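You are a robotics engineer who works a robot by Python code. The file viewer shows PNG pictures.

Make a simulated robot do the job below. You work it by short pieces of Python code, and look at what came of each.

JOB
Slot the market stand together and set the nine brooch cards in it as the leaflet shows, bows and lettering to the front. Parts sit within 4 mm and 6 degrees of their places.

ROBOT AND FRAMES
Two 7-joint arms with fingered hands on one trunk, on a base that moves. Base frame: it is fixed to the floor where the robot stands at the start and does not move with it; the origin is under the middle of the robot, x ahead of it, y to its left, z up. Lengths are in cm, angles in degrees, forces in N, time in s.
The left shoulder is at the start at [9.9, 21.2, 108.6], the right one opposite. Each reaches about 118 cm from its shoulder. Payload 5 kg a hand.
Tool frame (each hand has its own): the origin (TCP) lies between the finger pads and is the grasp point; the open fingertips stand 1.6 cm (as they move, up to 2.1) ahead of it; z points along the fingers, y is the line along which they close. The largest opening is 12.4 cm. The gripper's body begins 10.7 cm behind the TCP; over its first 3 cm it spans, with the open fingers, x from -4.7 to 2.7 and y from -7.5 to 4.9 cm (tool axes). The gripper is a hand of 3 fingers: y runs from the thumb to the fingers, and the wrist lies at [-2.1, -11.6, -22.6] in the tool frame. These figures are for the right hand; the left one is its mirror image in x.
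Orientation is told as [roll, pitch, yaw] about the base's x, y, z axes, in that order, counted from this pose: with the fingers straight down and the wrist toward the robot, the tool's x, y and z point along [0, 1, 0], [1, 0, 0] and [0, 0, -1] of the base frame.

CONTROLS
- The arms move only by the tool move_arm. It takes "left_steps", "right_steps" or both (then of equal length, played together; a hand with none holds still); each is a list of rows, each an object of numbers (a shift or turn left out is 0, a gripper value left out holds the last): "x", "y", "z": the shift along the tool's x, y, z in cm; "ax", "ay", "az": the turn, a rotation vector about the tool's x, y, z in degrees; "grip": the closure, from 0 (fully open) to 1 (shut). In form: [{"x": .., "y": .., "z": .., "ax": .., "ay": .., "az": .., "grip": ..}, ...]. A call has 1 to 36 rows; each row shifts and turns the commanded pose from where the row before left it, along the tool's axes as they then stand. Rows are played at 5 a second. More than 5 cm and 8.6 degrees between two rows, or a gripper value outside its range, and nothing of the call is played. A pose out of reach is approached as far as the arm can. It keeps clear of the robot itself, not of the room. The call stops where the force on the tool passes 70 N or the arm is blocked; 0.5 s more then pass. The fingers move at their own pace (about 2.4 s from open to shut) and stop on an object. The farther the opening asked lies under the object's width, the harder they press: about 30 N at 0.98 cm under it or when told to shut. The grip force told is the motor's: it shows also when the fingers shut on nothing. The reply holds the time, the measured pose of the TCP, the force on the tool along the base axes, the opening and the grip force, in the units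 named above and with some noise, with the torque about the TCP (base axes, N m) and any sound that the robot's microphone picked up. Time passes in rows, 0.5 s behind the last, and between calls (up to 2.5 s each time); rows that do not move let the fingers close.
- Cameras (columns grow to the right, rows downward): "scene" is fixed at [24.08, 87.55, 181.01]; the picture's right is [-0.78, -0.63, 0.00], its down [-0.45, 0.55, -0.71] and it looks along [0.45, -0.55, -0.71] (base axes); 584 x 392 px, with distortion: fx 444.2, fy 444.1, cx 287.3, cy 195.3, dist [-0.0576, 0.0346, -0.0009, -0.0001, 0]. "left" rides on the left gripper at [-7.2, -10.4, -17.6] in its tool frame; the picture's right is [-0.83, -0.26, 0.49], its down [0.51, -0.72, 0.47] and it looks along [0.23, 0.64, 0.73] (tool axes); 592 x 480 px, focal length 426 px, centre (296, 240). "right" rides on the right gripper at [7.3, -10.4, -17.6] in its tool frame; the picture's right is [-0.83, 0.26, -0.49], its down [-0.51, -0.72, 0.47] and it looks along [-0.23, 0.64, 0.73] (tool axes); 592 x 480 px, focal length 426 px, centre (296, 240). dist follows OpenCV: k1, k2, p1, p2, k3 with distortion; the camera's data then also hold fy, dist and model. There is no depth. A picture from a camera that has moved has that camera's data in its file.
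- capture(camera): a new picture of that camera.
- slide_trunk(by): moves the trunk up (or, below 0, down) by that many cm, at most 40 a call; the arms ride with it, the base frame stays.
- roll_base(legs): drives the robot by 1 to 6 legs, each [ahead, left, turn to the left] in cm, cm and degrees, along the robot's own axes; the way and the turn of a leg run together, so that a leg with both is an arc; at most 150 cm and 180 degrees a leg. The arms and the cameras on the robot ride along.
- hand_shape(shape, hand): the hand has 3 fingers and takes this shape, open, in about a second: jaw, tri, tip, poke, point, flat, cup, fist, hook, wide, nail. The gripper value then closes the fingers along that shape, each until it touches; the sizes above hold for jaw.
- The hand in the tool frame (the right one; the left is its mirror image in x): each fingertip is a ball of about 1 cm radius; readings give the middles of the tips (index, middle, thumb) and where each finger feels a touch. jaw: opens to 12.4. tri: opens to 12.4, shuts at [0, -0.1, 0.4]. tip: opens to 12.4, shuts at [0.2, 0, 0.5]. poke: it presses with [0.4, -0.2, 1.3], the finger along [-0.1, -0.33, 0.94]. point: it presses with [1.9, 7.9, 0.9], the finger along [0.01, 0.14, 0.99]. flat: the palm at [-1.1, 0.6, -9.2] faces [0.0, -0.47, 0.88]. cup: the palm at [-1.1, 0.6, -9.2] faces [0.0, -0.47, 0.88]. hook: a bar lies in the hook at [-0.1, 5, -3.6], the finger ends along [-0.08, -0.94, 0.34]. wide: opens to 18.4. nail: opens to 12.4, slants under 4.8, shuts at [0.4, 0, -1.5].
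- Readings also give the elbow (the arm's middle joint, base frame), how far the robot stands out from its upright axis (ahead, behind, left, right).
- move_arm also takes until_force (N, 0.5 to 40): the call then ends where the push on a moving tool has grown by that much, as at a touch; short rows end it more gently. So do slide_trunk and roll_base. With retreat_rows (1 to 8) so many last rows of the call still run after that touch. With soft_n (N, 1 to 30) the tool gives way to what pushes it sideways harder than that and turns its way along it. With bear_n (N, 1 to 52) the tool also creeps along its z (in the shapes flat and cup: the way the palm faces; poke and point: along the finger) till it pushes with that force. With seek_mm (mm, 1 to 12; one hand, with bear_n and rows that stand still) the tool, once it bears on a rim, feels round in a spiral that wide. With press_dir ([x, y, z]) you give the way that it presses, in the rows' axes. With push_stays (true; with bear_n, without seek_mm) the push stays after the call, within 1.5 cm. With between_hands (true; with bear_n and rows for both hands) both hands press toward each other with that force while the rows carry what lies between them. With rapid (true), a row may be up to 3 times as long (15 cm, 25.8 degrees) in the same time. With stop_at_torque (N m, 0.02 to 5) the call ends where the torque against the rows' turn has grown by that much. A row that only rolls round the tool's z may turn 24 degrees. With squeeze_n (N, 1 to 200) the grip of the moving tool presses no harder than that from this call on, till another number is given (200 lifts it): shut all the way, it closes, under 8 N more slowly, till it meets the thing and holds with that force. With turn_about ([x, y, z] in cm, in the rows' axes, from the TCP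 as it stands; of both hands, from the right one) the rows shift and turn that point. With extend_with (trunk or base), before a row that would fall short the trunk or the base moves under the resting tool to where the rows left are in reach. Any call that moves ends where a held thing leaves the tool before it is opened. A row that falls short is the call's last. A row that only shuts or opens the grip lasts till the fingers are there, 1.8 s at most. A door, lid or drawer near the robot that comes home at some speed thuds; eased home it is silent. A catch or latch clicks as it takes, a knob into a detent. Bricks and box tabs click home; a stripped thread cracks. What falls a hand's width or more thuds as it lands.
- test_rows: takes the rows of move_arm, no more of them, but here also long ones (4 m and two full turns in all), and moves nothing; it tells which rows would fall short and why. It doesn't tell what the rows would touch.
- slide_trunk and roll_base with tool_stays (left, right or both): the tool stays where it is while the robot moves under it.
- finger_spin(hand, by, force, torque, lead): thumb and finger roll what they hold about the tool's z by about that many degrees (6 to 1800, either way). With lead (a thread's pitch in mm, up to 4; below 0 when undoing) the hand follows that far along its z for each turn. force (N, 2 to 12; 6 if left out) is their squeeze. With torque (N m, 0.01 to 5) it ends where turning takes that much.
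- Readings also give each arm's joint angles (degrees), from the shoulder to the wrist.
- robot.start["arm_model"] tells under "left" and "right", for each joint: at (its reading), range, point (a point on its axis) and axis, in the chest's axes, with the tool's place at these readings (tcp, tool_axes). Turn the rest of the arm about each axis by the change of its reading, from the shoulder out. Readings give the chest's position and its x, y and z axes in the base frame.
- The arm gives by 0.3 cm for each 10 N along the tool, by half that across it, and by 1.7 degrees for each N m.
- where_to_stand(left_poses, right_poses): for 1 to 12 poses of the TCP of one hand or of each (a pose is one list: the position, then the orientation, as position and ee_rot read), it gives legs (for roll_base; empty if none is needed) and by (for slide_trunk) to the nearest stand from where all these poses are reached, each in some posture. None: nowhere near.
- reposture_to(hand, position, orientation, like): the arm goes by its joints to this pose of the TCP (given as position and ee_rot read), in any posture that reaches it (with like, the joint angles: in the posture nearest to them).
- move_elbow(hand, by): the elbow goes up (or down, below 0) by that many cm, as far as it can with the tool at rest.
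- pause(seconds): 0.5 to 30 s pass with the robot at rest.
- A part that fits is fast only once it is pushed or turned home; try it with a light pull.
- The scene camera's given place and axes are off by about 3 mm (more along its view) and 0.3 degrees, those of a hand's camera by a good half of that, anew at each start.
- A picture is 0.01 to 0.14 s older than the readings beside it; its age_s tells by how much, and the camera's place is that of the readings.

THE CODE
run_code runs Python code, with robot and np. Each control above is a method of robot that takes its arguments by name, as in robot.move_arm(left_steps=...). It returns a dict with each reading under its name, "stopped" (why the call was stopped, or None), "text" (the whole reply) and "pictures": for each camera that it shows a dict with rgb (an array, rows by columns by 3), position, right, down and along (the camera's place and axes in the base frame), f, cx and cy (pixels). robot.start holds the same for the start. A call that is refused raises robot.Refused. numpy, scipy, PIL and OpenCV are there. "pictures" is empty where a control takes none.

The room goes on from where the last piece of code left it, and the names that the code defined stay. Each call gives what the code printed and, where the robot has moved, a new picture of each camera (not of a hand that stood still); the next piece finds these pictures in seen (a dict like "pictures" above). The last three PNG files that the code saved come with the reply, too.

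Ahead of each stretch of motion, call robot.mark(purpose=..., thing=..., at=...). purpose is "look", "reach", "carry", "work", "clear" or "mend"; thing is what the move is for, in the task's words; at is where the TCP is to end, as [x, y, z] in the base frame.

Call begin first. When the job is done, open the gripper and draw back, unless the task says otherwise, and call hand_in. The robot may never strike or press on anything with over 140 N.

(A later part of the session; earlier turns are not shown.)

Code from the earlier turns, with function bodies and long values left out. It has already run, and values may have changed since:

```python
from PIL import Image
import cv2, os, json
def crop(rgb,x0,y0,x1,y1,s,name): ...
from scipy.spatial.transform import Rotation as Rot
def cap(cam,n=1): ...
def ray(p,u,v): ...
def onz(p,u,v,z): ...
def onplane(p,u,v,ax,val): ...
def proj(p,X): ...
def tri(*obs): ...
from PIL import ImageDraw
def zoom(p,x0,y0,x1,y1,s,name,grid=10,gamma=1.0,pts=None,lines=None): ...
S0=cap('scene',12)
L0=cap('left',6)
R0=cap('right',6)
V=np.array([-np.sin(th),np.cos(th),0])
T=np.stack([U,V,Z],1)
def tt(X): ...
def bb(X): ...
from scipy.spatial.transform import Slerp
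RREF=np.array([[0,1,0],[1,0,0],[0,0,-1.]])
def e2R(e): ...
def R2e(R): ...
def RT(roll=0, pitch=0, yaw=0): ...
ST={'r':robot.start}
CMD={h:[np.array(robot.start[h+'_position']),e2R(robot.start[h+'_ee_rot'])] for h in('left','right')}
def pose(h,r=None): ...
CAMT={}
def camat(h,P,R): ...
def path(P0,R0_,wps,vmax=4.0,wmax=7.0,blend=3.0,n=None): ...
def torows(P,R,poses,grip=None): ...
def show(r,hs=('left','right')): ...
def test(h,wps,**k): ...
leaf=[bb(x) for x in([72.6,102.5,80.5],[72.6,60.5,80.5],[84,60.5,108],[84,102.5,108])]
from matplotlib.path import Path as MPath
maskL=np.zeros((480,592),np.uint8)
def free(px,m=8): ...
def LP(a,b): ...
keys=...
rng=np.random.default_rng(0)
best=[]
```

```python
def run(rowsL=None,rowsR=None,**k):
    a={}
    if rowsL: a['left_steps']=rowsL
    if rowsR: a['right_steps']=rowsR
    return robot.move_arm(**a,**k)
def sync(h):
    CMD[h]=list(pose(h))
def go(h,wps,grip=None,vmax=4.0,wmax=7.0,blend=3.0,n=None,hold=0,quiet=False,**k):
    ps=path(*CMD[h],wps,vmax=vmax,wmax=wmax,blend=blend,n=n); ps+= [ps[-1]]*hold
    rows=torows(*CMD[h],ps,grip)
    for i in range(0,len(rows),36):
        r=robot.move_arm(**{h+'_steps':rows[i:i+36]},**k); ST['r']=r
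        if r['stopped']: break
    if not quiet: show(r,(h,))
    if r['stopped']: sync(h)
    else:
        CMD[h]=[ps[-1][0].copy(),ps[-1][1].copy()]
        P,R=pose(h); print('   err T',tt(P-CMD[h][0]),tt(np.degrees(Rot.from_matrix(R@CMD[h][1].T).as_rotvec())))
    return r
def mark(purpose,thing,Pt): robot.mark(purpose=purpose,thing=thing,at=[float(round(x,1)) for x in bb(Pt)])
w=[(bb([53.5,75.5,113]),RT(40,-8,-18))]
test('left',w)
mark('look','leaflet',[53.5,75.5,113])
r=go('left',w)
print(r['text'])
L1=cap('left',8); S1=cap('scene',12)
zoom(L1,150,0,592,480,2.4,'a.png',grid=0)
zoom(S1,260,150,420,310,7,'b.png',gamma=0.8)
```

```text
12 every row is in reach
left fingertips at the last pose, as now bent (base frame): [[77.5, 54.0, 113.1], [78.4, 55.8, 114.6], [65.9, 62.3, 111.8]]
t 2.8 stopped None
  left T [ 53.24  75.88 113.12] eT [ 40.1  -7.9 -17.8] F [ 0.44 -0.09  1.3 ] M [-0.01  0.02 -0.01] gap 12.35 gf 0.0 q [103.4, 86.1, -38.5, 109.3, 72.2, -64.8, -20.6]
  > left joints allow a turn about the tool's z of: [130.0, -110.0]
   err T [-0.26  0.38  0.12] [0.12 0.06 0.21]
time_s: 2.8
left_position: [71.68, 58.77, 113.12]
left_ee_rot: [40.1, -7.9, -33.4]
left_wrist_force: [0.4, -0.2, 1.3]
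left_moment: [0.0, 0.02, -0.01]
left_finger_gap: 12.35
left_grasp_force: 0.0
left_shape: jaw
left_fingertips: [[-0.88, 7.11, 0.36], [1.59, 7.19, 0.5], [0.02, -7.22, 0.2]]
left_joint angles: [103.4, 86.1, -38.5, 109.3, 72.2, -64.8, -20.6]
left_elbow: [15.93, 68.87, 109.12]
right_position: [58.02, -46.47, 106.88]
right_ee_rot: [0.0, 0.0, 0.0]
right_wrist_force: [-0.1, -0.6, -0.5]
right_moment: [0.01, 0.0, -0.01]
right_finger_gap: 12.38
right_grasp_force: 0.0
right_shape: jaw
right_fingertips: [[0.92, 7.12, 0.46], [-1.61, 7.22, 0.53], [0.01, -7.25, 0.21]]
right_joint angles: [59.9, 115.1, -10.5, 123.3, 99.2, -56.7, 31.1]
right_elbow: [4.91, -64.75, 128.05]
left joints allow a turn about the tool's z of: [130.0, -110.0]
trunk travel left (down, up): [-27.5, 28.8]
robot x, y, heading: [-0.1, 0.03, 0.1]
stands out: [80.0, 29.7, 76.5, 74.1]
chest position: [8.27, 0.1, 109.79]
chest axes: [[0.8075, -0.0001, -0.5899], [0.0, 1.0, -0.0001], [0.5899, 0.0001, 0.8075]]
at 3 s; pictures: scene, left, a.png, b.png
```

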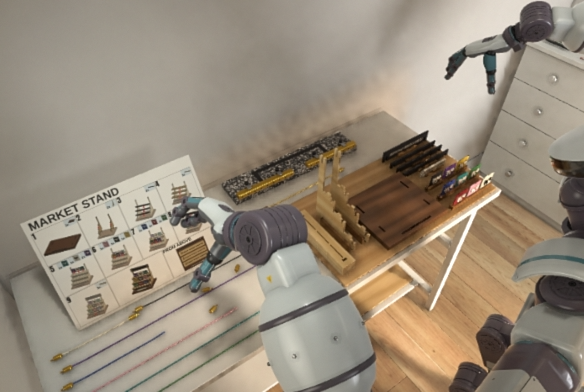

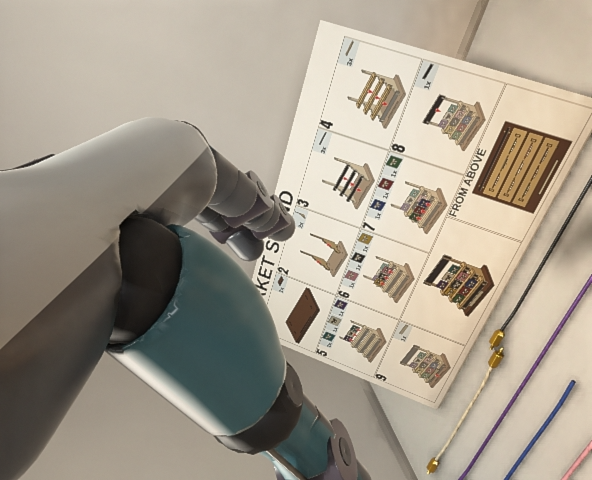

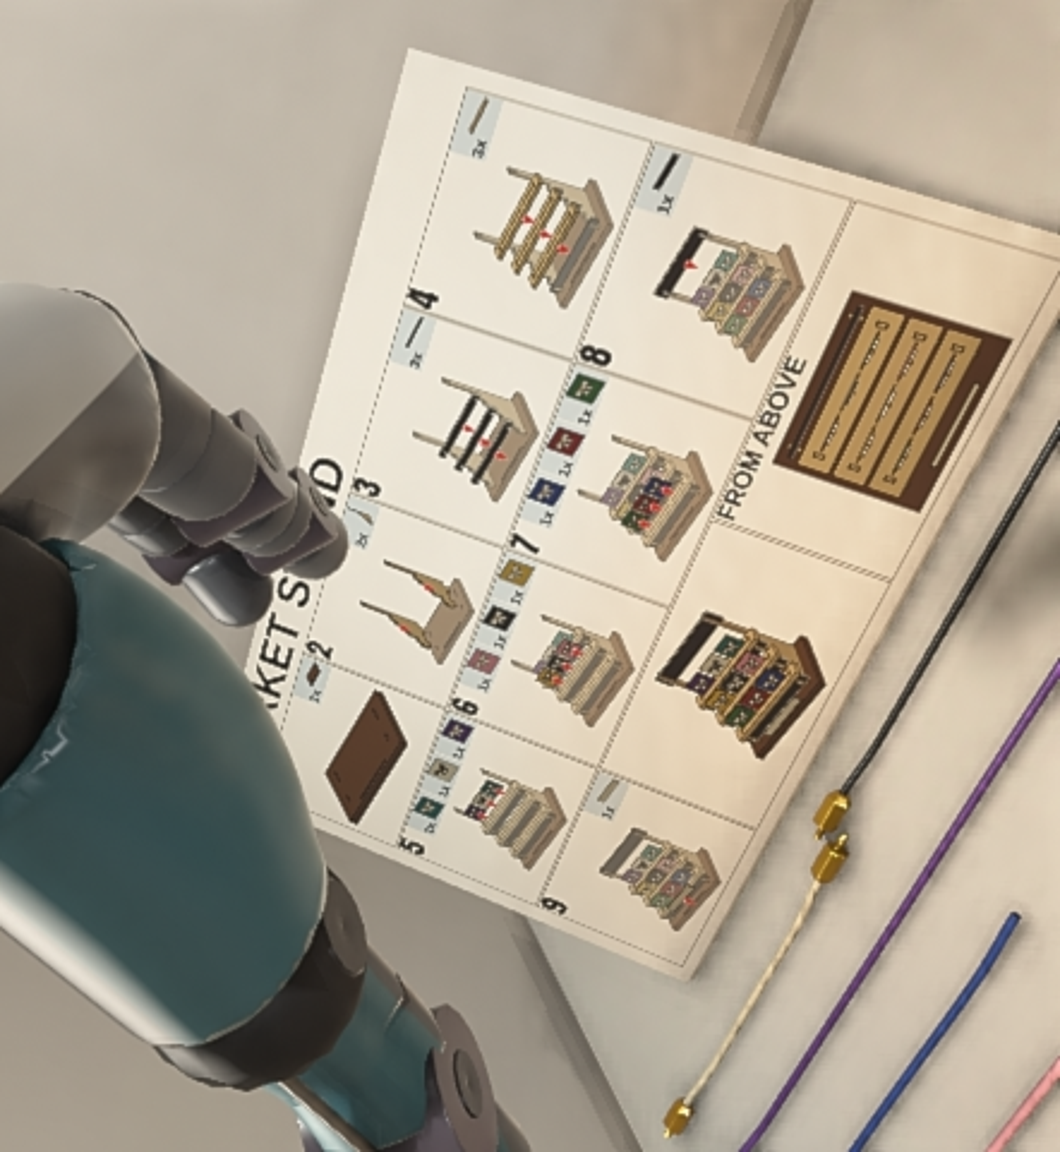

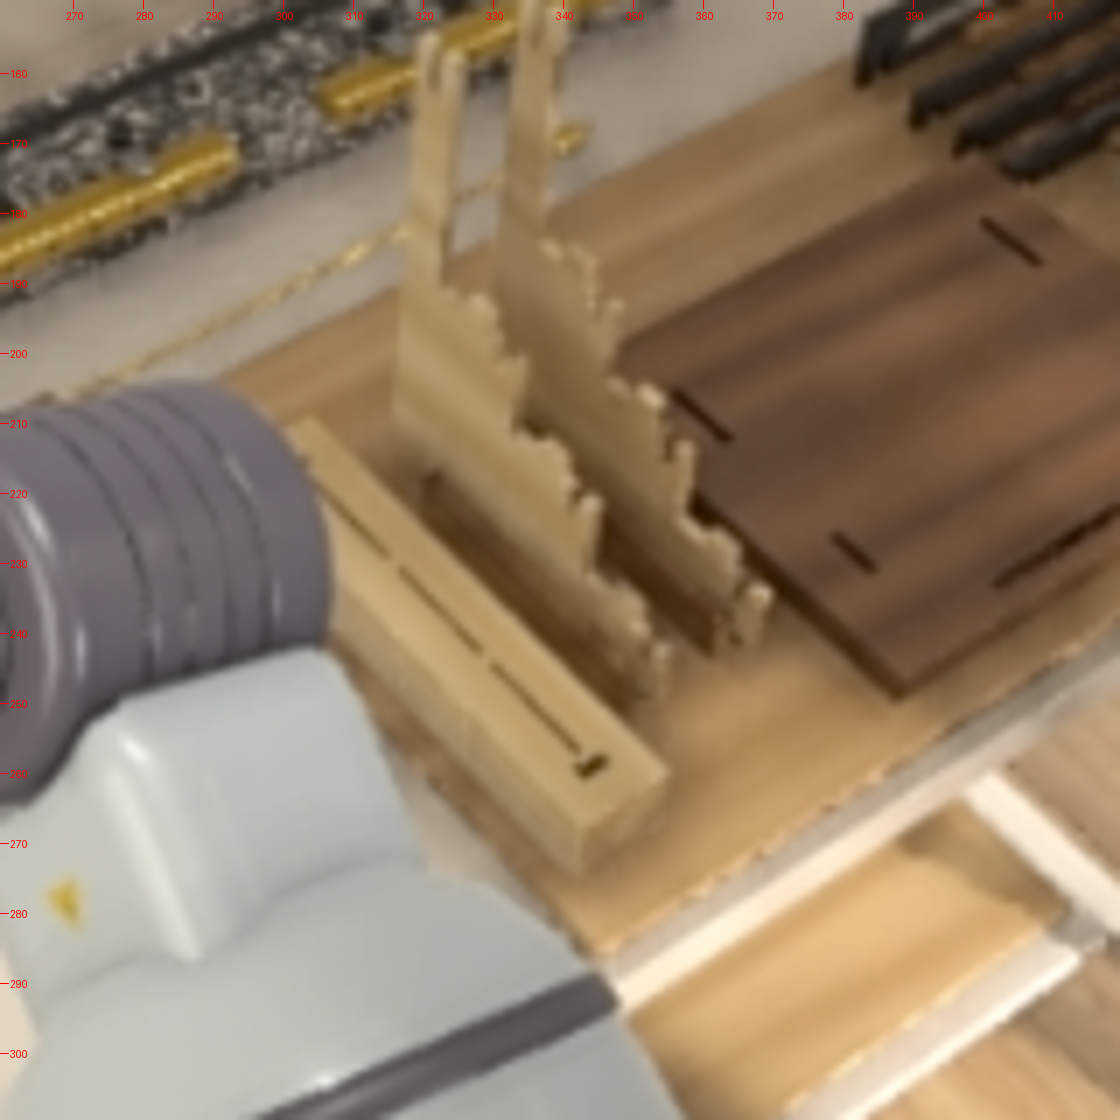

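```python
def rect(p,O,A,B,w,h,ppc,name=None,gamma=1.0,ticks=None):
    # image of plane O + a*A + b*B (a right, b down), w x h cm
    a,b=np.meshgrid((np.arange(int(w*ppc))+.5)/ppc,(np.arange(int(h*ppc))+.5)/ppc)
    X=np.array(O)+a[...,None]*np.array(A)+b[...,None]*np.array(B)
    px=proj(p,X.reshape(-1,3)).reshape(*a.shape,2).astype(np.float32)
    im=cv2.remap(p['rgbf'].astype(np.float32) if 'rgbf' in p else p['rgb'].astype(np.float32),px[...,0],px[...,1],cv2.INTER_CUBIC)
    im=(255*np.clip(im/255,0,1)**gamma).astype(np.uint8)
    if name: Image.fromarray(im).save(name)
    return im
A=-V;B=-bb([14.7,0,26.5]);B/=np.linalg.norm(B)
rect(L1,LP(0,1),A,B,43,31,34,'a.png')
rect(L1,LP(0.24,.34),A,B,32,11,48,'b.png',gamma=0.8)
rect(L1,LP(0.24,.9),A,B,32,10,48,'c.png')
def campose(h,p):
    M=np.stack([p[k] for k in('right','down','along')],1); M0=np.stack([CAMT[h][k] for k in('right','down','along')],1)
    R=Rot.from_matrix(M@np.linalg.inv(M0)).as_matrix(); return p['position']-R@CAMT[h]['position'],R
P,R=campose('left',L1); print(tt(P),R2e(T.T@R)); print(CAMT)
```

```text
[ 53.33  75.87 112.92] [ 39.93  -7.92 -17.66]
{'left': {'position': array([ -7.1 , -10.5 , -17.71]), 'right': array([-0.83, -0.26,  0.49]), 'down': array([ 0.51, -0.72,  0.47]), 'along': array([0.23, 0.64, 0.73])}, 'right': {'position': array([  7.27, -10.5 , -17.61]), 'right': array([-0.83,  0.26, -0.49]), 'down': array([-0.51, -0.72,  0.47]), 'along': array([-0.23,  0.64,  0.73])}}
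at 3 s; pictures: a.png, b.png, c.png
```

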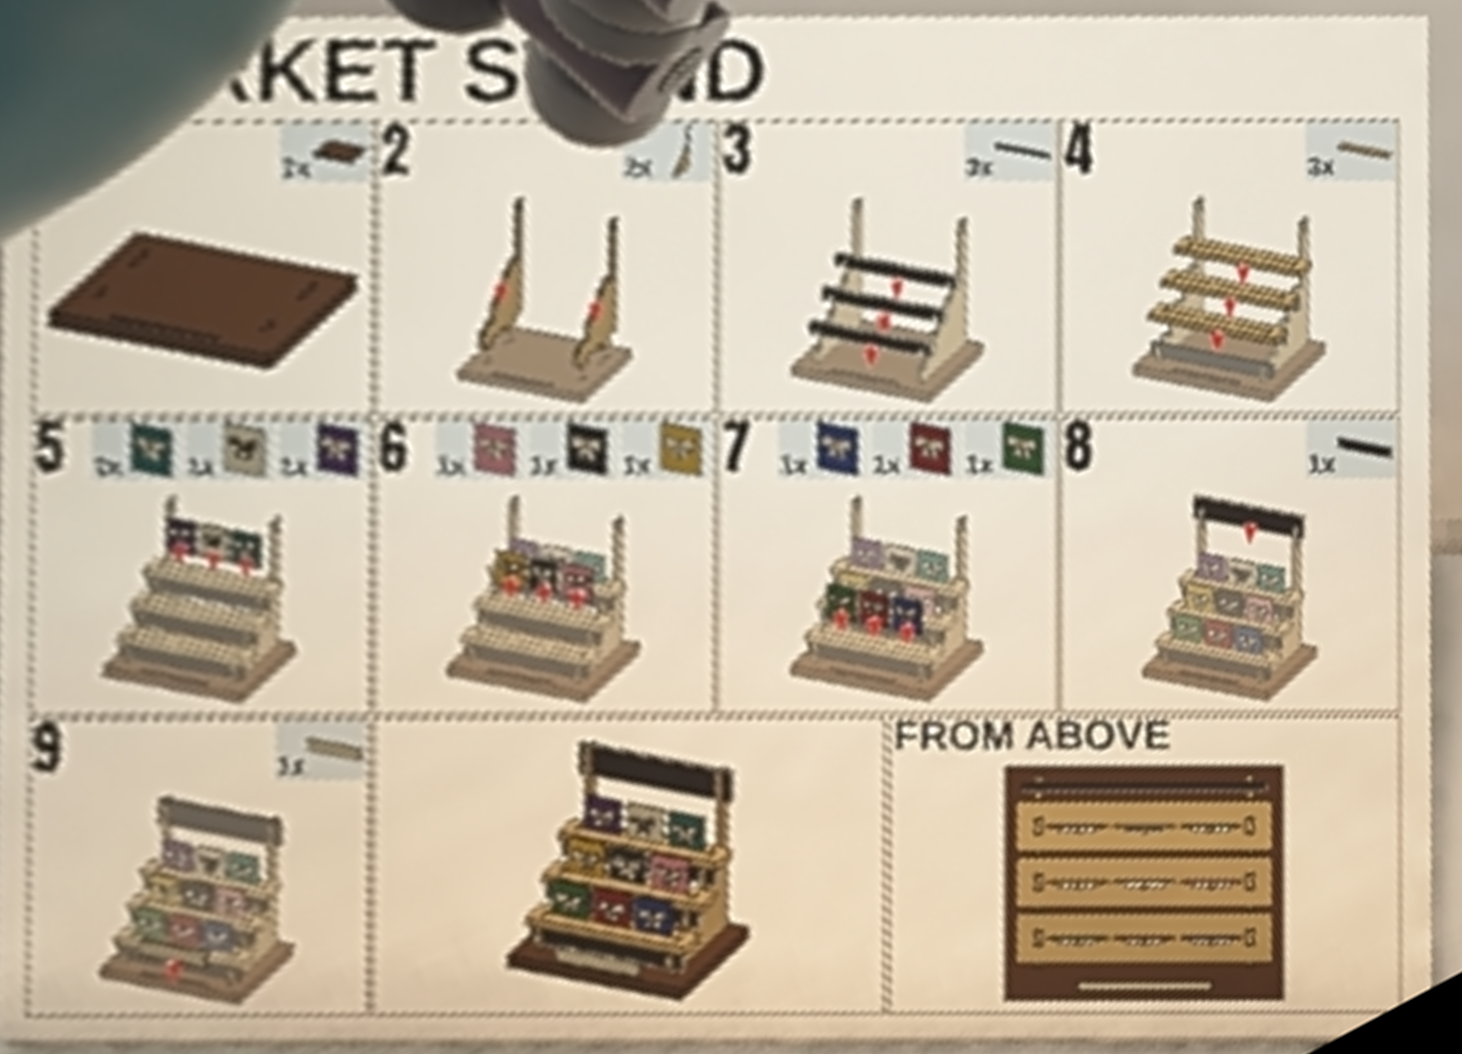

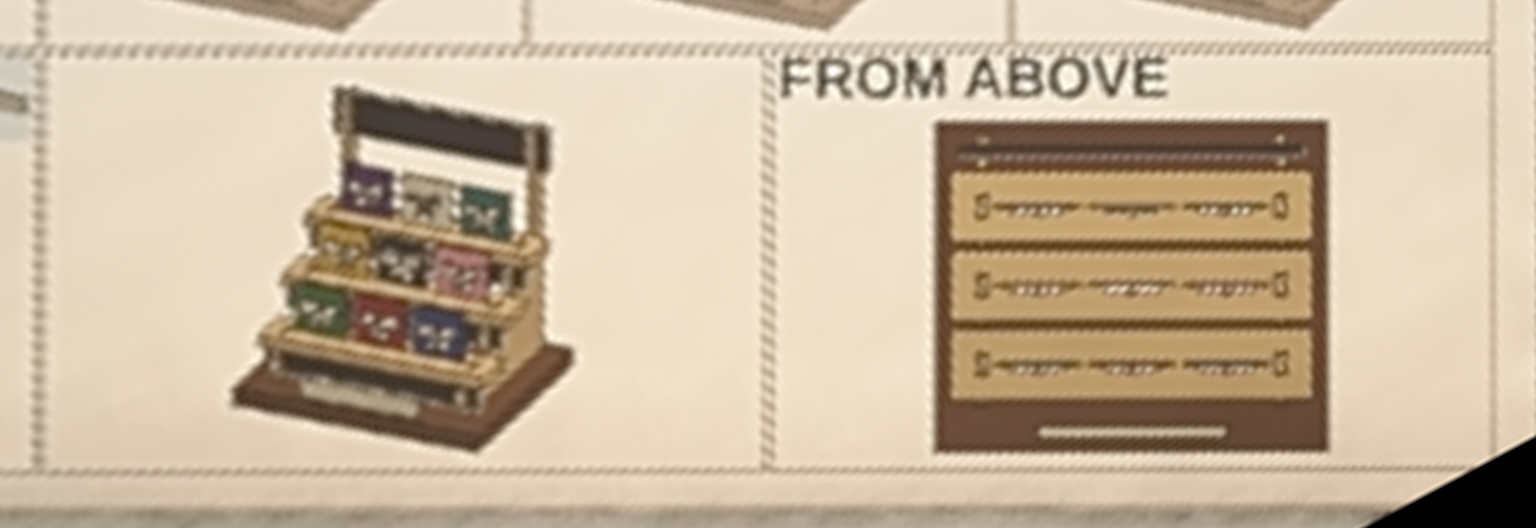

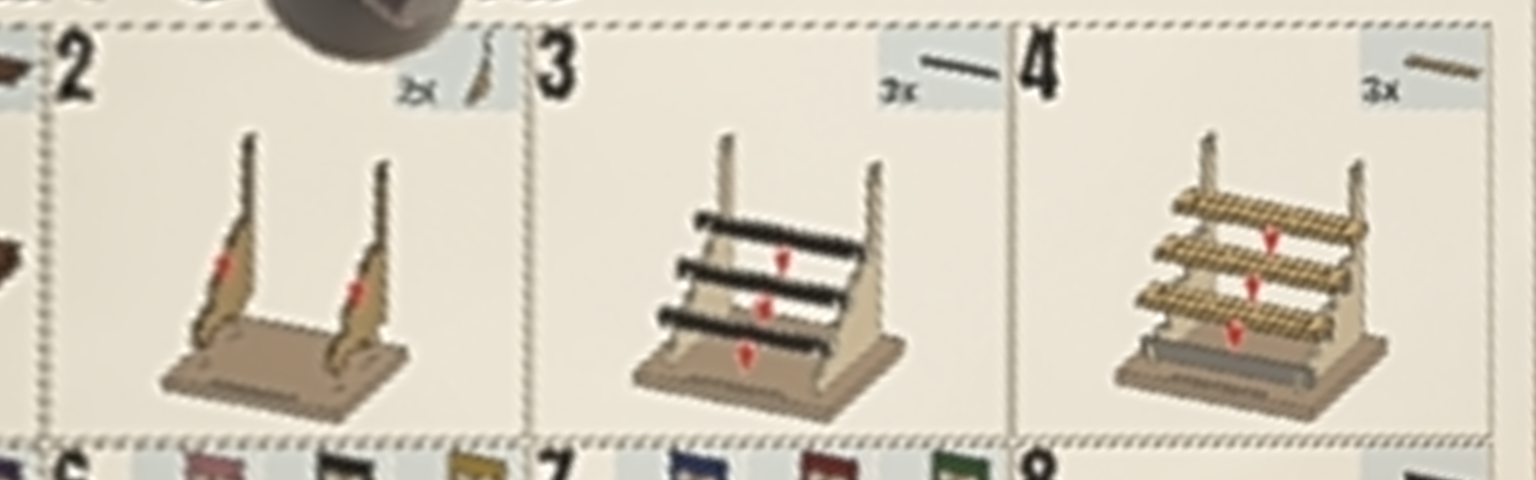

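```python
r=robot.capture(camera='left'); print([k for k in r.keys()]); print({k:v for k,v in r['pictures']['left'].items() if k!='rgb'})
r=robot.pause(seconds=0.5); show(r)
p=cap('left',1); P,R=pose('left'); print({k:(R.T@(p[k]-(P if k=='position' else 0))).round(4).tolist() for k in('position','right','down','along')})
print({k:v.round(4).tolist() for k,v in CAMT['left'].items()})
print('fork tips', tri((S1,321,154.5),(L0,456,292)), tt(tri((S1,321,154.5),(L0,456,292))[0]))
print('fork tips', tri((S1,324.5,157.5),(L0,465,319)), tt(tri((S1,324.5,157.5),(L0,465,319))[0]))
print('fork tips', tri((S1,338.3,151),(L0,575,294)), tt(tri((S1,338.3,151),(L0,575,294))[0]))
print('shelf BL', tri((S1,292,215),(L0,417,372)), tt(tri((S1,292,215),(L0,417,372))[0]))
print('shelf BR', tri((S1,304.3,209),(L0,462.5,364.5)), tt(tri((S1,304.3,209),(L0,462.5,364.5))[0]))
zoom(S1,305,140,385,260,9,'a.png',gamma=1.0)
```

```text
['stopped', 'text', 'taken', 'pictures']
{'position': array([ 52.81,  51.06, 120.41]), 'right': array([-0.29, -0.19, -0.94]), 'down': array([-0.21,  0.97, -0.14]), 'along': array([ 0.93,  0.16, -0.32]), 'f': 426.2, 'cx': 296.0, 'cy': 240.0, 'age_s': 0.077}
t 3.3 stopped None
  left T [ 53.25  75.83 113.12] eT [ 40.   -8.1 -17.7] F [-0.34  0.11 -0.6 ] M [-0.01  0.01 -0.04] gap 12.35 gf 0.0 q [103.4, 86.1, -38.5, 109.4, 72.1, -64.9, -20.5]
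  right T [ 68.38 -29.17 106.88] eT [ 0.   0.  15.6] F [-0.34  0.11 -0.4 ] M [0.01 0.03 0.02] gap 12.38 gf 0.0 q [59.9, 115.1, -10.5, 123.2, 99.2, -56.7, 31.1]
{'position': [-7.1694, -10.6121, -17.6393], 'right': [-0.8292, -0.2637, 0.4929], 'down': [0.5087, -0.7212, 0.47], 'along': [0.2316, 0.6404, 0.7323]}
{'position': [-7.1, -10.5009, -17.7117], 'right': [-0.8298, -0.2607, 0.4933], 'down': [0.5076, -0.72, 0.4733], 'along': [0.2318, 0.6432, 0.7298]}
fork tips (array([ 74.26,  11.74, 105.58]), [0.09, 0.09]) [ 68.37  31.27 105.58]
fork tips (array([ 72.84,  12.07, 105.51]), [0.11, 0.11]) [ 66.91  31.21 105.51]
fork tips (array([ 71.65,   7.37, 105.36]), [0.12, 0.12]) [ 67.03  26.37 105.36]
shelf BL (array([78.52, 18.48, 84.72]), [0.04, 0.04]) [70.66 38.91 84.72]
shelf BR (array([77.24, 14.32, 84.76]), [0.02, 0.02]) [70.54 34.56 84.76]
at 3 s; pictures: scene, a.png
```

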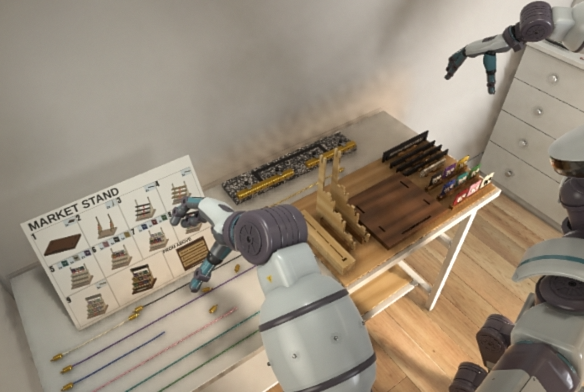

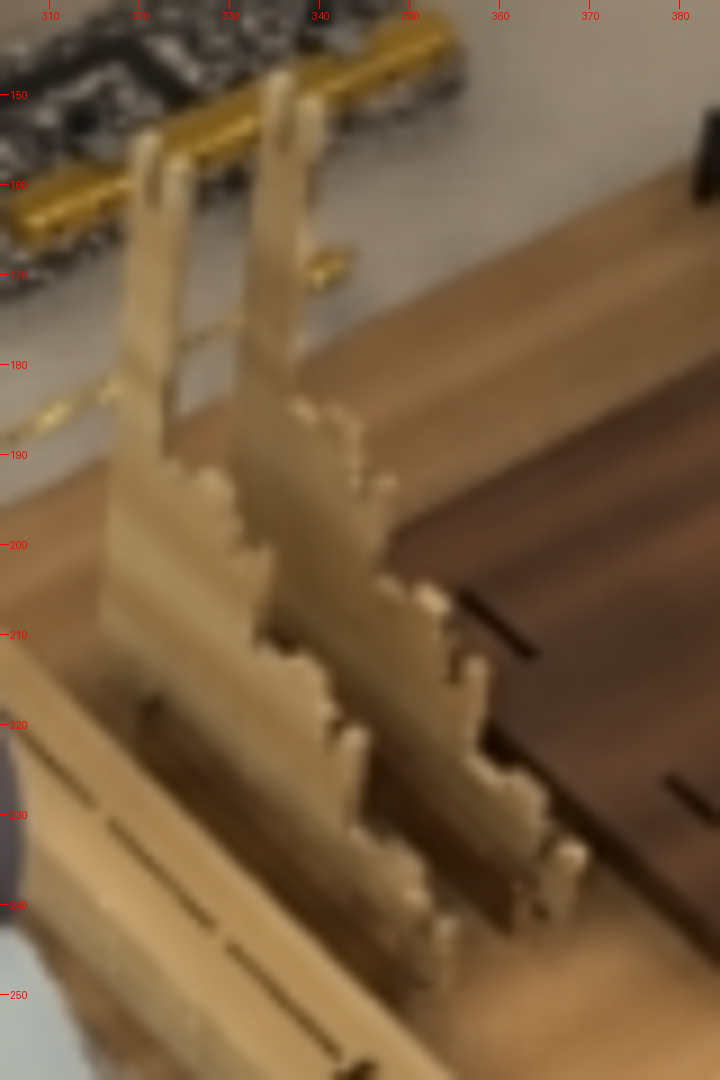

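```python
def P6(Pt,e): return [*map(float,bb(Pt)),*map(float,R2e(RT(*e)))]
Lp=[P6([60.5,31.2,91],(0,0,-90)),P6([58.5,19.1,93],(0,0,-90)),P6([59.5,36.7,84],(0,0,-90)),P6([53,9.5,87],(0,0,0)),P6([62,9.5,97],(0,0,0)),P6([59.5,36.7,112],(0,0,-90))]
Rp=[P6([60.5,26.3,91],(0,0,90)),P6([58.5,0,93],(0,0,90)),P6([71.7,-13.5,83],(0,0,0)),P6([47.3,-20,85],(0,0,0)),P6([47.3,-8,85],(0,0,0)),P6([66,9.5,112],(0,0,0)),P6([48,9.5,84],(0,0,0)),P6([62,15,102],(0,0,0)),P6([75.6,-13.5,85],(0,0,0))]
print(robot.where_to_stand(left_poses=Lp,right_poses=Rp)['text'])
sync('left')
for p in Lp: 
    print('L',tt(p[:3]),end=' '); test('left',[(np.array(p[:3]),e2R(p[3:]))])
for p in Rp: 
    print('R',tt(p[:3]),end=' '); test('right',[(np.array(p[:3]),e2R(p[3:]))])
```

```text
legs: [[0.0, 0.0, -15.0]]
by: 20.0
L [60.5 31.2 91. ] 15 every row is in reach
left fingertips at the last pose, as now bent (base frame): [[63.7, 6.8, 90.4], [66.1, 6.1, 90.3], [68.5, 20.3, 90.6]]
L [58.5 19.1 93. ] 18 every row is in reach
left fingertips at the last pose, as now bent (base frame): [[58.5, -4.3, 92.4], [60.9, -5.0, 92.3], [63.3, 9.3, 92.6]]
L [59.5 36.7 84. ] 15 every row is in reach
left fingertips at the last pose, as now bent (base frame): [[64.3, 12.4, 83.4], [66.6, 11.7, 83.3], [69.0, 25.9, 83.6]]
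L [53.   9.5 87. ] 20 every row is in reach
left fingertips at the last pose, as now bent (base frame): [[59.9, -8.2, 86.3], [60.7, -5.8, 86.2], [46.4, -3.4, 86.5]]
L [62.   9.5 97. ] 20 every row is in reach
left fingertips at the last pose, as now bent (base frame): [[68.6, -10.7, 96.3], [69.4, -8.3, 96.3], [55.1, -5.9, 96.6]]
L [ 59.5  36.7 112. ] 15 every row is in reach
left fingertips at the last pose, as now bent (base frame): [[64.2, 12.4, 111.4], [66.6, 11.6, 111.3], [69.0, 25.9, 111.6]]
R [60.5 26.3 91. ] 17 every row is in reach
right fingertips at the last pose, as now bent (base frame): [[66.4, 16.2, 90.5], [68.8, 15.6, 90.4], [63.4, 2.2, 90.7]]
R [58.5  0.  93. ] 13 every row is in reach
right fingertips at the last pose, as now bent (base frame): [[57.4, -8.6, 92.6], [59.8, -9.2, 92.5], [54.4, -22.6, 92.8]]
R [ 71.7 -13.5  83. ] 10 every row is in reach
right fingertips at the last pose, as now bent (base frame): [[72.5, -33.3, 82.6], [71.9, -35.7, 82.5], [58.5, -30.3, 82.8]]
R [ 47.3 -20.   85. ] 10 right hand would fall short: row 5, 6, 7, 8, 9, 10 (row 5: joint 4 at its end (1 is at the shoulder); short by 0.8 cm and 0.0 degrees; the last pose is in reach with the trunk moved by 25.0 cm; with extend_with the robot looks for a place from which the rows are in reach)
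right fingertips at the last pose, as now bent (base frame): [[47.3, -33.0, 84.6], [46.7, -35.4, 84.5], [33.2, -30.0, 84.8]]
R [47.3 -8.  85. ] 12 right hand would fall short: row 6, 7, 8, 9, 10, 11, 12 (row 6: joint 4 at its end (1 is at the shoulder); short by 2.4 cm and 1.0 degrees; the last pose is in reach with the trunk moved by 25.0 cm; with extend_with the robot looks for a place from which the rows are in reach)
right fingertips at the last pose, as now bent (base frame): [[50.5, -21.4, 84.5], [49.9, -23.9, 84.4], [36.5, -18.5, 84.7]]
R [ 66.    9.5 112. ] 12 every row is in reach
right fingertips at the last pose, as now bent (base frame): [[73.2, -9.6, 111.5], [72.6, -12.1, 111.4], [59.2, -6.6, 111.7]]
R [48.   9.5 84. ] 15 right hand would fall short: row 7, 8, 9, 10, 11, 12, 13, 14, 15 (row 7: joint 4 at its end (1 is at the shoulder); short by 1.9 cm and 1.0 degrees; the last pose is in reach with the trunk moved by 10.0 cm; with extend_with the robot looks for a place from which the rows are in reach)
right fingertips at the last pose, as now bent (base frame): [[55.9, -4.7, 83.6], [55.3, -7.2, 83.5], [41.8, -1.8, 83.8]]
R [ 62.  15. 102.] 14 every row is in reach
right fingertips at the last pose, as now bent (base frame): [[70.8, -3.2, 101.5], [70.2, -5.7, 101.4], [56.8, -0.2, 101.7]]
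R [ 75.6 -13.5  85. ] 9 every row is in reach
right fingertips at the last pose, as now bent (base frame): [[76.3, -34.4, 84.6], [75.7, -36.8, 84.5], [62.2, -31.4, 84.8]]
at 3 s; pictures: scene
```

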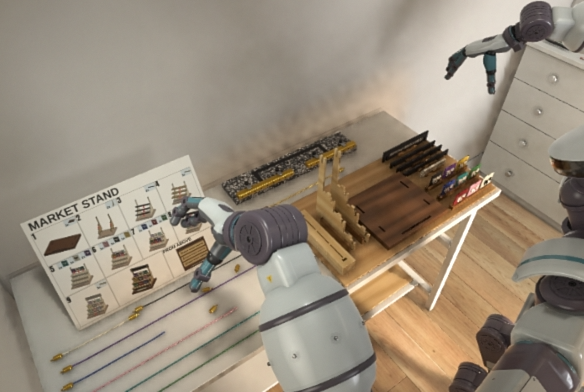

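```python
mark('reach','side piece',tt(pose('right')[0]))
r=robot.slide_trunk(by=25,tool_stays='both'); show(r); print(r['chest position'],r['chest axes'],r['trunk travel left (down, up)'],r['left_elbow'],r['right_elbow'],r['robot x, y, heading'])
sync('left');sync('right')
def test(h,wps,**k):
    rows=torows(*CMD[h],path(*CMD[h],wps,**k)); print(len(rows),robot.test_rows(**{h+'_steps':rows[:36]})['text'].split('\n'+h+' fingertips')[0])
for p in Lp: 
    print('L',tt(p[:3]),end=' '); test('left',[(np.array(p[:3]),e2R(p[3:]))])
for p in Rp: 
    print('R',tt(p[:3]),end=' '); test('right',[(np.array(p[:3]),e2R(p[3:]))])
```

```text
t 7.7 stopped None
  left T [ 53.21  75.83 112.99] eT [ 39.9  -8.  -17.7] F [-0.68  0.95 -0.3 ] M [ 0.03 -0.01  0.  ] gap 12.35 gf 0.1 q [76.1, 85.4, -63.5, 107.4, 50.5, -37.7, -4.1]
  right T [ 68.3  -29.27 106.68] eT [ 0.   0.1 15.6] F [-0.21 -0.37  0.  ] M [-0.01  0.02  0.01] gap 12.38 gf 0.0 q [35.2, 89.7, -25.4, 121.9, 63.6, -54.9, 40.5]
[1.71, -0.05, 134.47] [[0.9626, 0.0, -0.2708], [0.0, 1.0, -0.0001], [0.2708, 0.0001, 0.9626]] [-52.5, 3.8] [10.53, 68.4, 131.8] [7.43, -69.0, 133.51] [-0.1, 0.03, 0.1]
L [60.5 31.2 91. ] 15 every row is in reach
L [58.5 19.1 93. ] 18 every row is in reach
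L [59.5 36.7 84. ] 15 every row is in reach
L [53.   9.5 87. ] 20 every row is in reach
L [62.   9.5 97. ] 20 every row is in reach
L [ 59.5  36.7 112. ] 15 every row is in reach
R [60.5 26.3 91. ] 17 every row is in reach
R [58.5  0.  93. ] 13 every row is in reach
R [ 71.7 -13.5  83. ] 10 every row is in reach
R [ 47.3 -20.   85. ] 10 every row is in reach
R [47.3 -8.  85. ] 12 every row is in reach
R [ 66.    9.5 112. ] 12 every row is in reach
R [48.   9.5 84. ] 15 every row is in reach
R [ 62.  15. 102.] 14 every row is in reach
R [ 75.6 -13.5  85. ] 9 every row is in reach
at 8 s; pictures: scene
```

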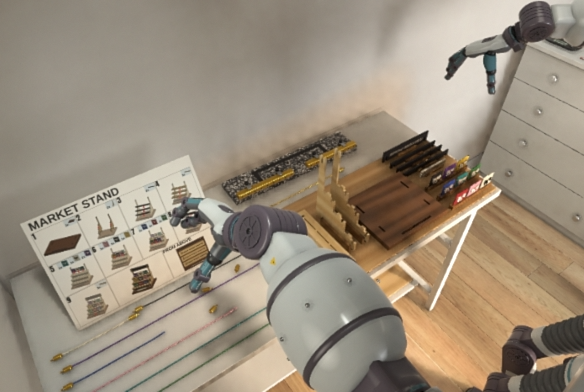

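```python
def box(u0,u1,v0,v1,z): return [[u0,v0,z],[u1,v0,z],[u1,v1,z],[u0,v1,z],[u0,v0,z]]
def sideprof(v): return [[u,v,z] for u,z in[(50.5,82),(50.5,86),(55.3,86),(55.3,90.5),(60.4,90.5),(60.4,95),(66.5,95),(66.5,105.5),(68.7,105.5),(68.7,82),(50.5,82)]]
W0=[box(47,68,-3,22.7,82),box(52,54.4,-.3,.3,82),box(61,64.6,-.3,.3,82),box(52,54.4,18.8,19.4,82),box(61,64.6,18.8,19.4,82),box(48,48.7,3.5,15.5,82),sideprof(26.3),sideprof(31.2),box(48,70.6,34.5,38.9,84.7)]
W0+=[[[u,-2.5,z],[u,-24.3,z]] for u,z in((75.6,85.5),(71.7,83.5),(68.7,83.5),(65.8,83.5))]+[[[u,-5,85],[u,-23,85]] for u in(57.6,52.5,47.3)]
def preview(items,name,W=None):
    ims=[]
    for h,Pt,e in items:
        c=camat(h,bb(Pt),RT(*e)); m=maskL if h=='left' else maskL[:,::-1]
        im=Image.fromarray(np.repeat((255-120*m)[...,None],3,2).astype(np.uint8)); d=ImageDraw.Draw(im)
        for Lx in (W or W0):
            X=bb(np.array(Lx,float))
            if ((X-c['position'])@c['along']).min()>1: d.line([tuple(q) for q in proj(c,X)],fill=(200,0,0))
        d.text((5,5),f'{h} {Pt} {e}',fill=0); d.rectangle([0,0,591,479],outline=0); ims.append(np.array(im))
    while len(ims)%3: ims.append(np.zeros_like(ims[0]))
    Image.fromarray(np.vstack([np.hstack(ims[i:i+3]) for i in range(0,len(ims),3)])).save(name)
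preview([('left',[62,52,103],(0,0,-75)),('left',[66,46,103],(0,0,-90)),('left',[62,46,100],(0,0,-75)),
 ('right',[66,-8,104],(0,0,60)),('right',[64,8,103],(0,0,75)),('right',[60.5,26.3,101],(0,0,90))],'a.png')
```

```text
at 8 s; pictures: a.png
```

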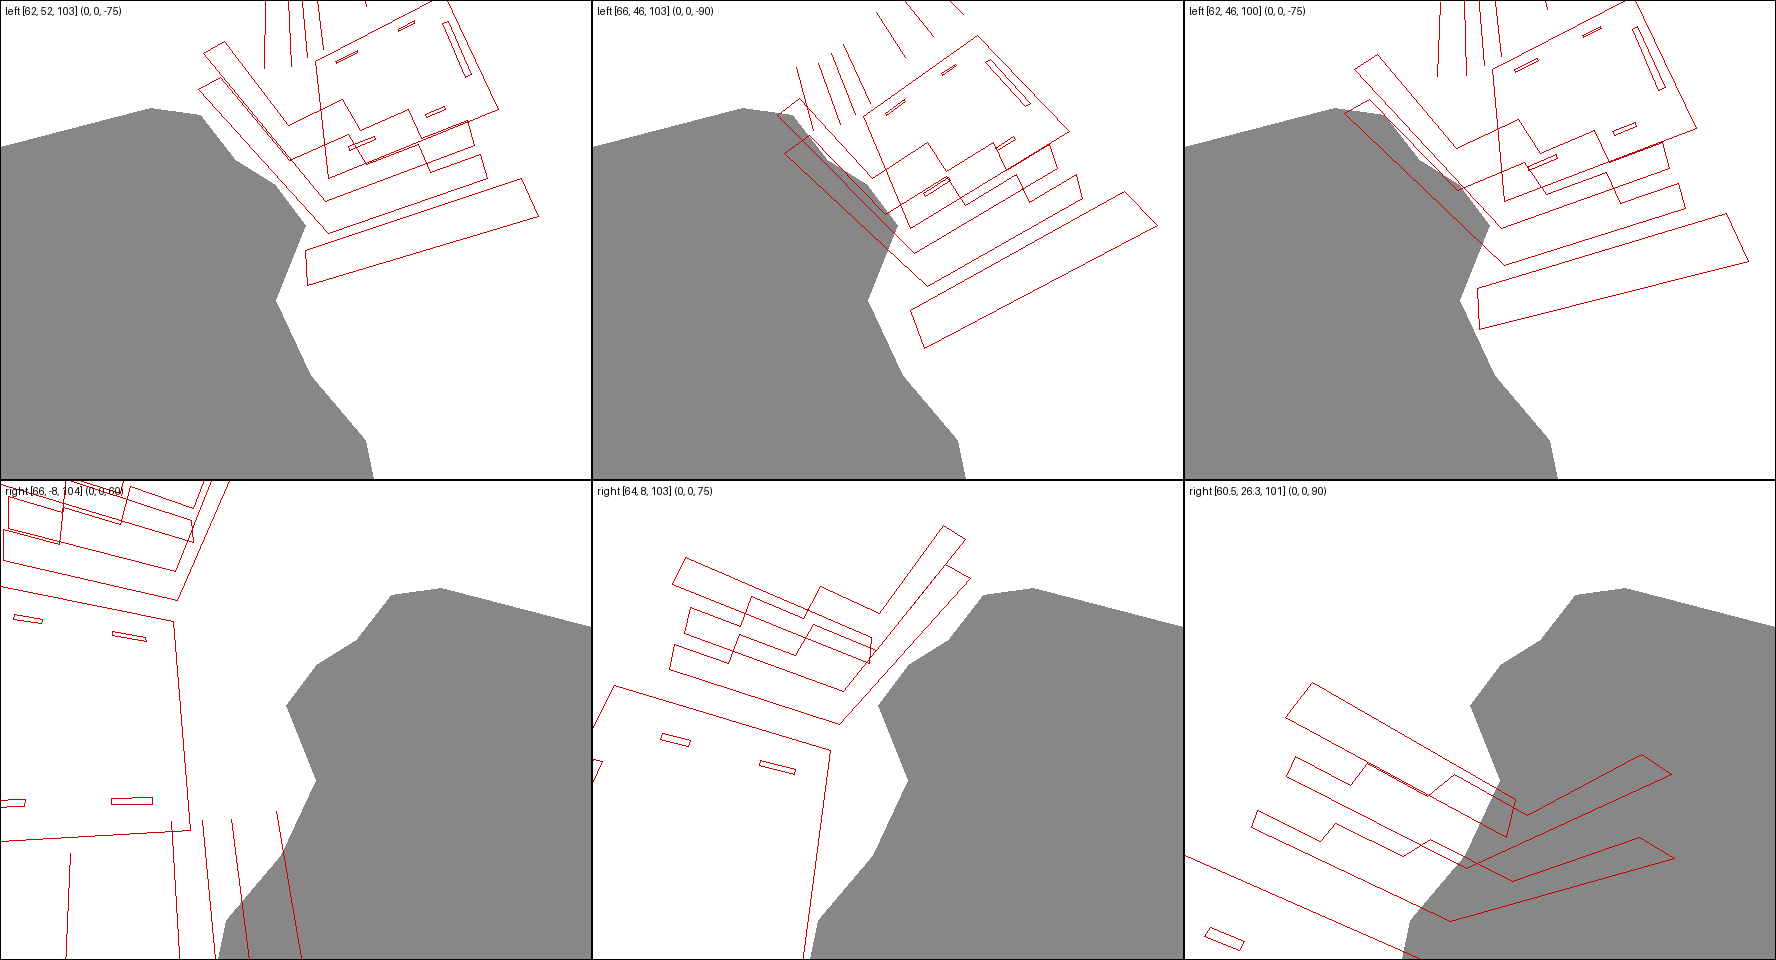

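```python
def g4(gap): return float(np.clip(1-gap/12.4,0,1))
def go2(wl,wr,gl=None,gr=None,vmax=4.0,wmax=7.0,blend=3.0,**k):
    n=max(len(path(*CMD['left'],wl,vmax,wmax,blend)),len(path(*CMD['right'],wr,vmax,wmax,blend)))
    pl=path(*CMD['left'],wl,vmax,wmax,blend,n=n); pr=path(*CMD['right'],wr,vmax,wmax,blend,n=n)
    r=robot.move_arm(left_steps=torows(*CMD['left'],pl,gl),right_steps=torows(*CMD['right'],pr,gr),**k); show(r)
    for h,ps in(('left',pl),('right',pr)):
        if r['stopped']: sync(h)
        else:
            CMD[h]=[ps[-1][0].copy(),ps[-1][1].copy()]
            P,R=pose(h); print('  ',h,'err T',tt(P-CMD[h][0]),tt(np.degrees(Rot.from_matrix(R@CMD[h][1].T).as_rotvec())))
    return r
PIC={'L0':L0,'R0':R0,'L1':L1}
def snap(h,name,n=6):
    p=cap(h,n); p['hand']=h; p['tcp']=pose(h); PIC[name]=p; return p
L0['hand']='left';L1['hand']='left';R0['hand']='right'
mark('reach','side pieces',[63,-5,104])
r=go2([(bb([61,50,102]),RT(0,0,-78))],[(bb([63,-5,104]),RT(0,0,62))],gl=g4(2.4),gr=g4(2.4))
L2=snap('left','L2');R1=snap('right','R1')
print(r['right_fingertips'],r['left_fingertips'])
for h,p in(('left',L2),('right',R1)):
    P,R=pose(h); print({k:(R.T@(p[k]-(P if k=='position' else 0))).round(4).tolist() for k in('position','right','down','along')})
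```

```text
t 10.8 stopped None
  left T [ 61.18  49.91 102.23] eT [  0.    0.  -78.1] F [-0.28  0.65 -0.2 ] M [-0.04 -0.02  0.01] gap 2.39 gf 0.1 q [83.3, 52.9, -66.9, 79.2, 111.2, -80.3, -72.6]
  right T [ 62.86  -4.88 104.21] eT [-0.3 -0.3 62.1] F [-0.1   1.11  1.1 ] M [0.01 0.05 0.01] gap 2.39 gf 0.1 q [51.1, 57.5, -33.7, 122.1, 69.8, -71.5, 1.2]
  > left joints allow a turn about the tool's z of: [110.0, -220.0]
  > right joints allow a turn about the tool's z of: [140.0, -190.0]
   left err T [ 0.18 -0.09  0.23] [ 0.  -0.  -0.1]
   right err T [-0.14  0.12  0.21] [ 0.12 -0.41  0.1 ]
[[0.85, 2.22, 0.49], [-1.56, 2.21, 0.46], [-0.06, -2.28, 0.38]] [[-0.89, 2.14, 0.54], [1.52, 2.18, 0.46], [0.01, -2.36, 0.3]]
{'position': [-7.5301, -10.2955, -17.56], 'right': [-0.8292, -0.2616, 0.494], 'down': [0.5082, -0.7208, 0.4713], 'along': [0.2327, 0.6419, 0.7306]}
{'position': [7.1674, -10.2849, -17.7819], 'right': [-0.8304, 0.2632, -0.491], 'down': [-0.5072, -0.7219, 0.4709], 'along': [-0.2305, 0.6401, 0.7329]}
at 11 s; pictures: scene, right, left
```

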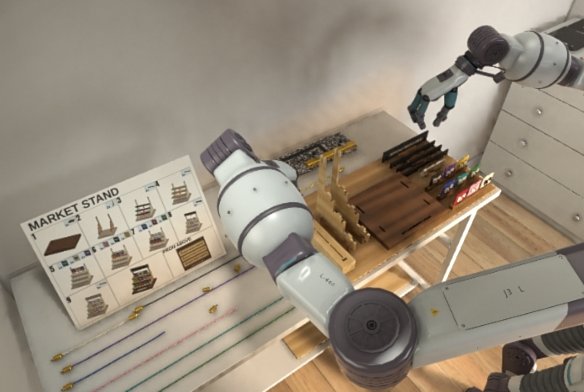

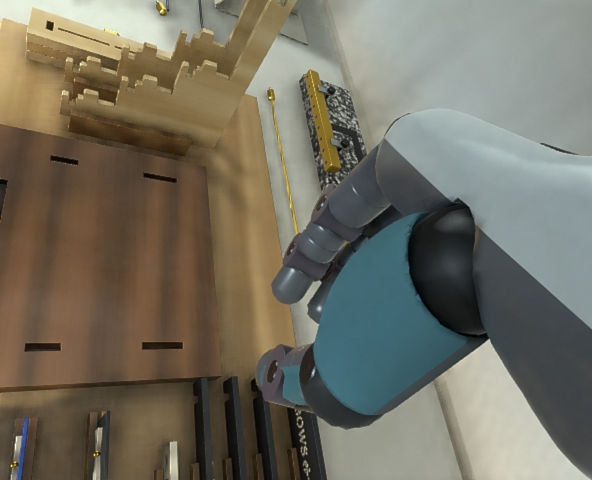

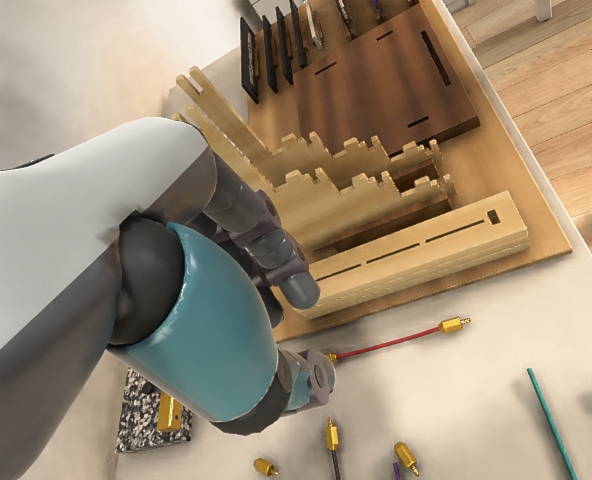

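```python
def rel(h,p,r=None):
    P,R=pose(h,r); M=np.stack([p[k] for k in('right','down','along')],1)
    return (R.T@(p['position']-P)).round(3), np.degrees(Rot.from_matrix(R.T@M@np.stack([CAMT[h][k] for k in('right','down','along')],1).T).as_rotvec())
print(r['pictures'].keys())
for h in r['pictures']:
    if h!='scene': print(h,rel(h,r['pictures'][h],r), r['pictures'][h]['position'])
for i in range(2):
    r=robot.pause(seconds=0.5); show(r)
    for h in('left','right'):
        p=cap(h,1); print(h,rel(h,p,r),p['position'])
zoom(R1,0,0,310,200,5,'a.png',grid=20)
zoom(L2,160,40,560,330,4,'b.png',grid=20)
zoom(R1,0,320,340,480,4.5,'c.png',grid=20,gamma=0.7)
```

```text
dict_keys([])
t 11.3 stopped None
  left T [ 61.22  49.9  102.14] eT [ -0.    0.1 -78.1] F [ 0.25  0.59 -0.2 ] M [-0.01 -0.   -0.01] gap 2.39 gf 0.0 q [83.3, 52.9, -66.9, 79.3, 111.1, -80.3, -72.5]
  right T [ 62.88  -4.9  104.19] eT [-0.2 -0.3 62.1] F [-0.27  0.24 -0.4 ] M [-0.   -0.02 -0.01] gap 2.39 gf 0.0 q [51.1, 57.5, -33.7, 122.1, 69.8, -71.5, 1.2]
left (array([ -7.38, -10.41, -17.55]), array([ 0.09,  0.11, -0.01])) [ 65.68  42.43 119.71]
right (array([  7.19, -10.28, -17.77]), array([0.11, 0.14, 0.  ])) [ 46.85 -24.16 121.88]
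t 11.8 stopped None
  left T [ 61.23  49.9  102.14] eT [ -0.    0.1 -78.1] F [-0.24 -0.27 -0.2 ] M [-0.01 -0.01  0.  ] gap 2.39 gf 0.0 q [83.3, 52.9, -66.9, 79.3, 111.1, -80.3, -72.5]
  right T [ 62.89  -4.9  104.18] eT [-0.2 -0.3 62.1] F [ 0.31 -0.74 -0.5 ] M [ 0.01 -0.01  0.  ] gap 2.39 gf 0.0 q [51.1, 57.5, -33.7, 122.1, 69.8, -71.5, 1.2]
left (array([ -7.39, -10.4 , -17.55]), array([ 0.09,  0.11, -0.02])) [ 65.68  42.43 119.71]
right (array([  7.19, -10.28, -17.77]), array([0.12, 0.15, 0.01])) [ 46.86 -24.16 121.87]
at 12 s; pictures: scene, a.png, b.png, c.png
```

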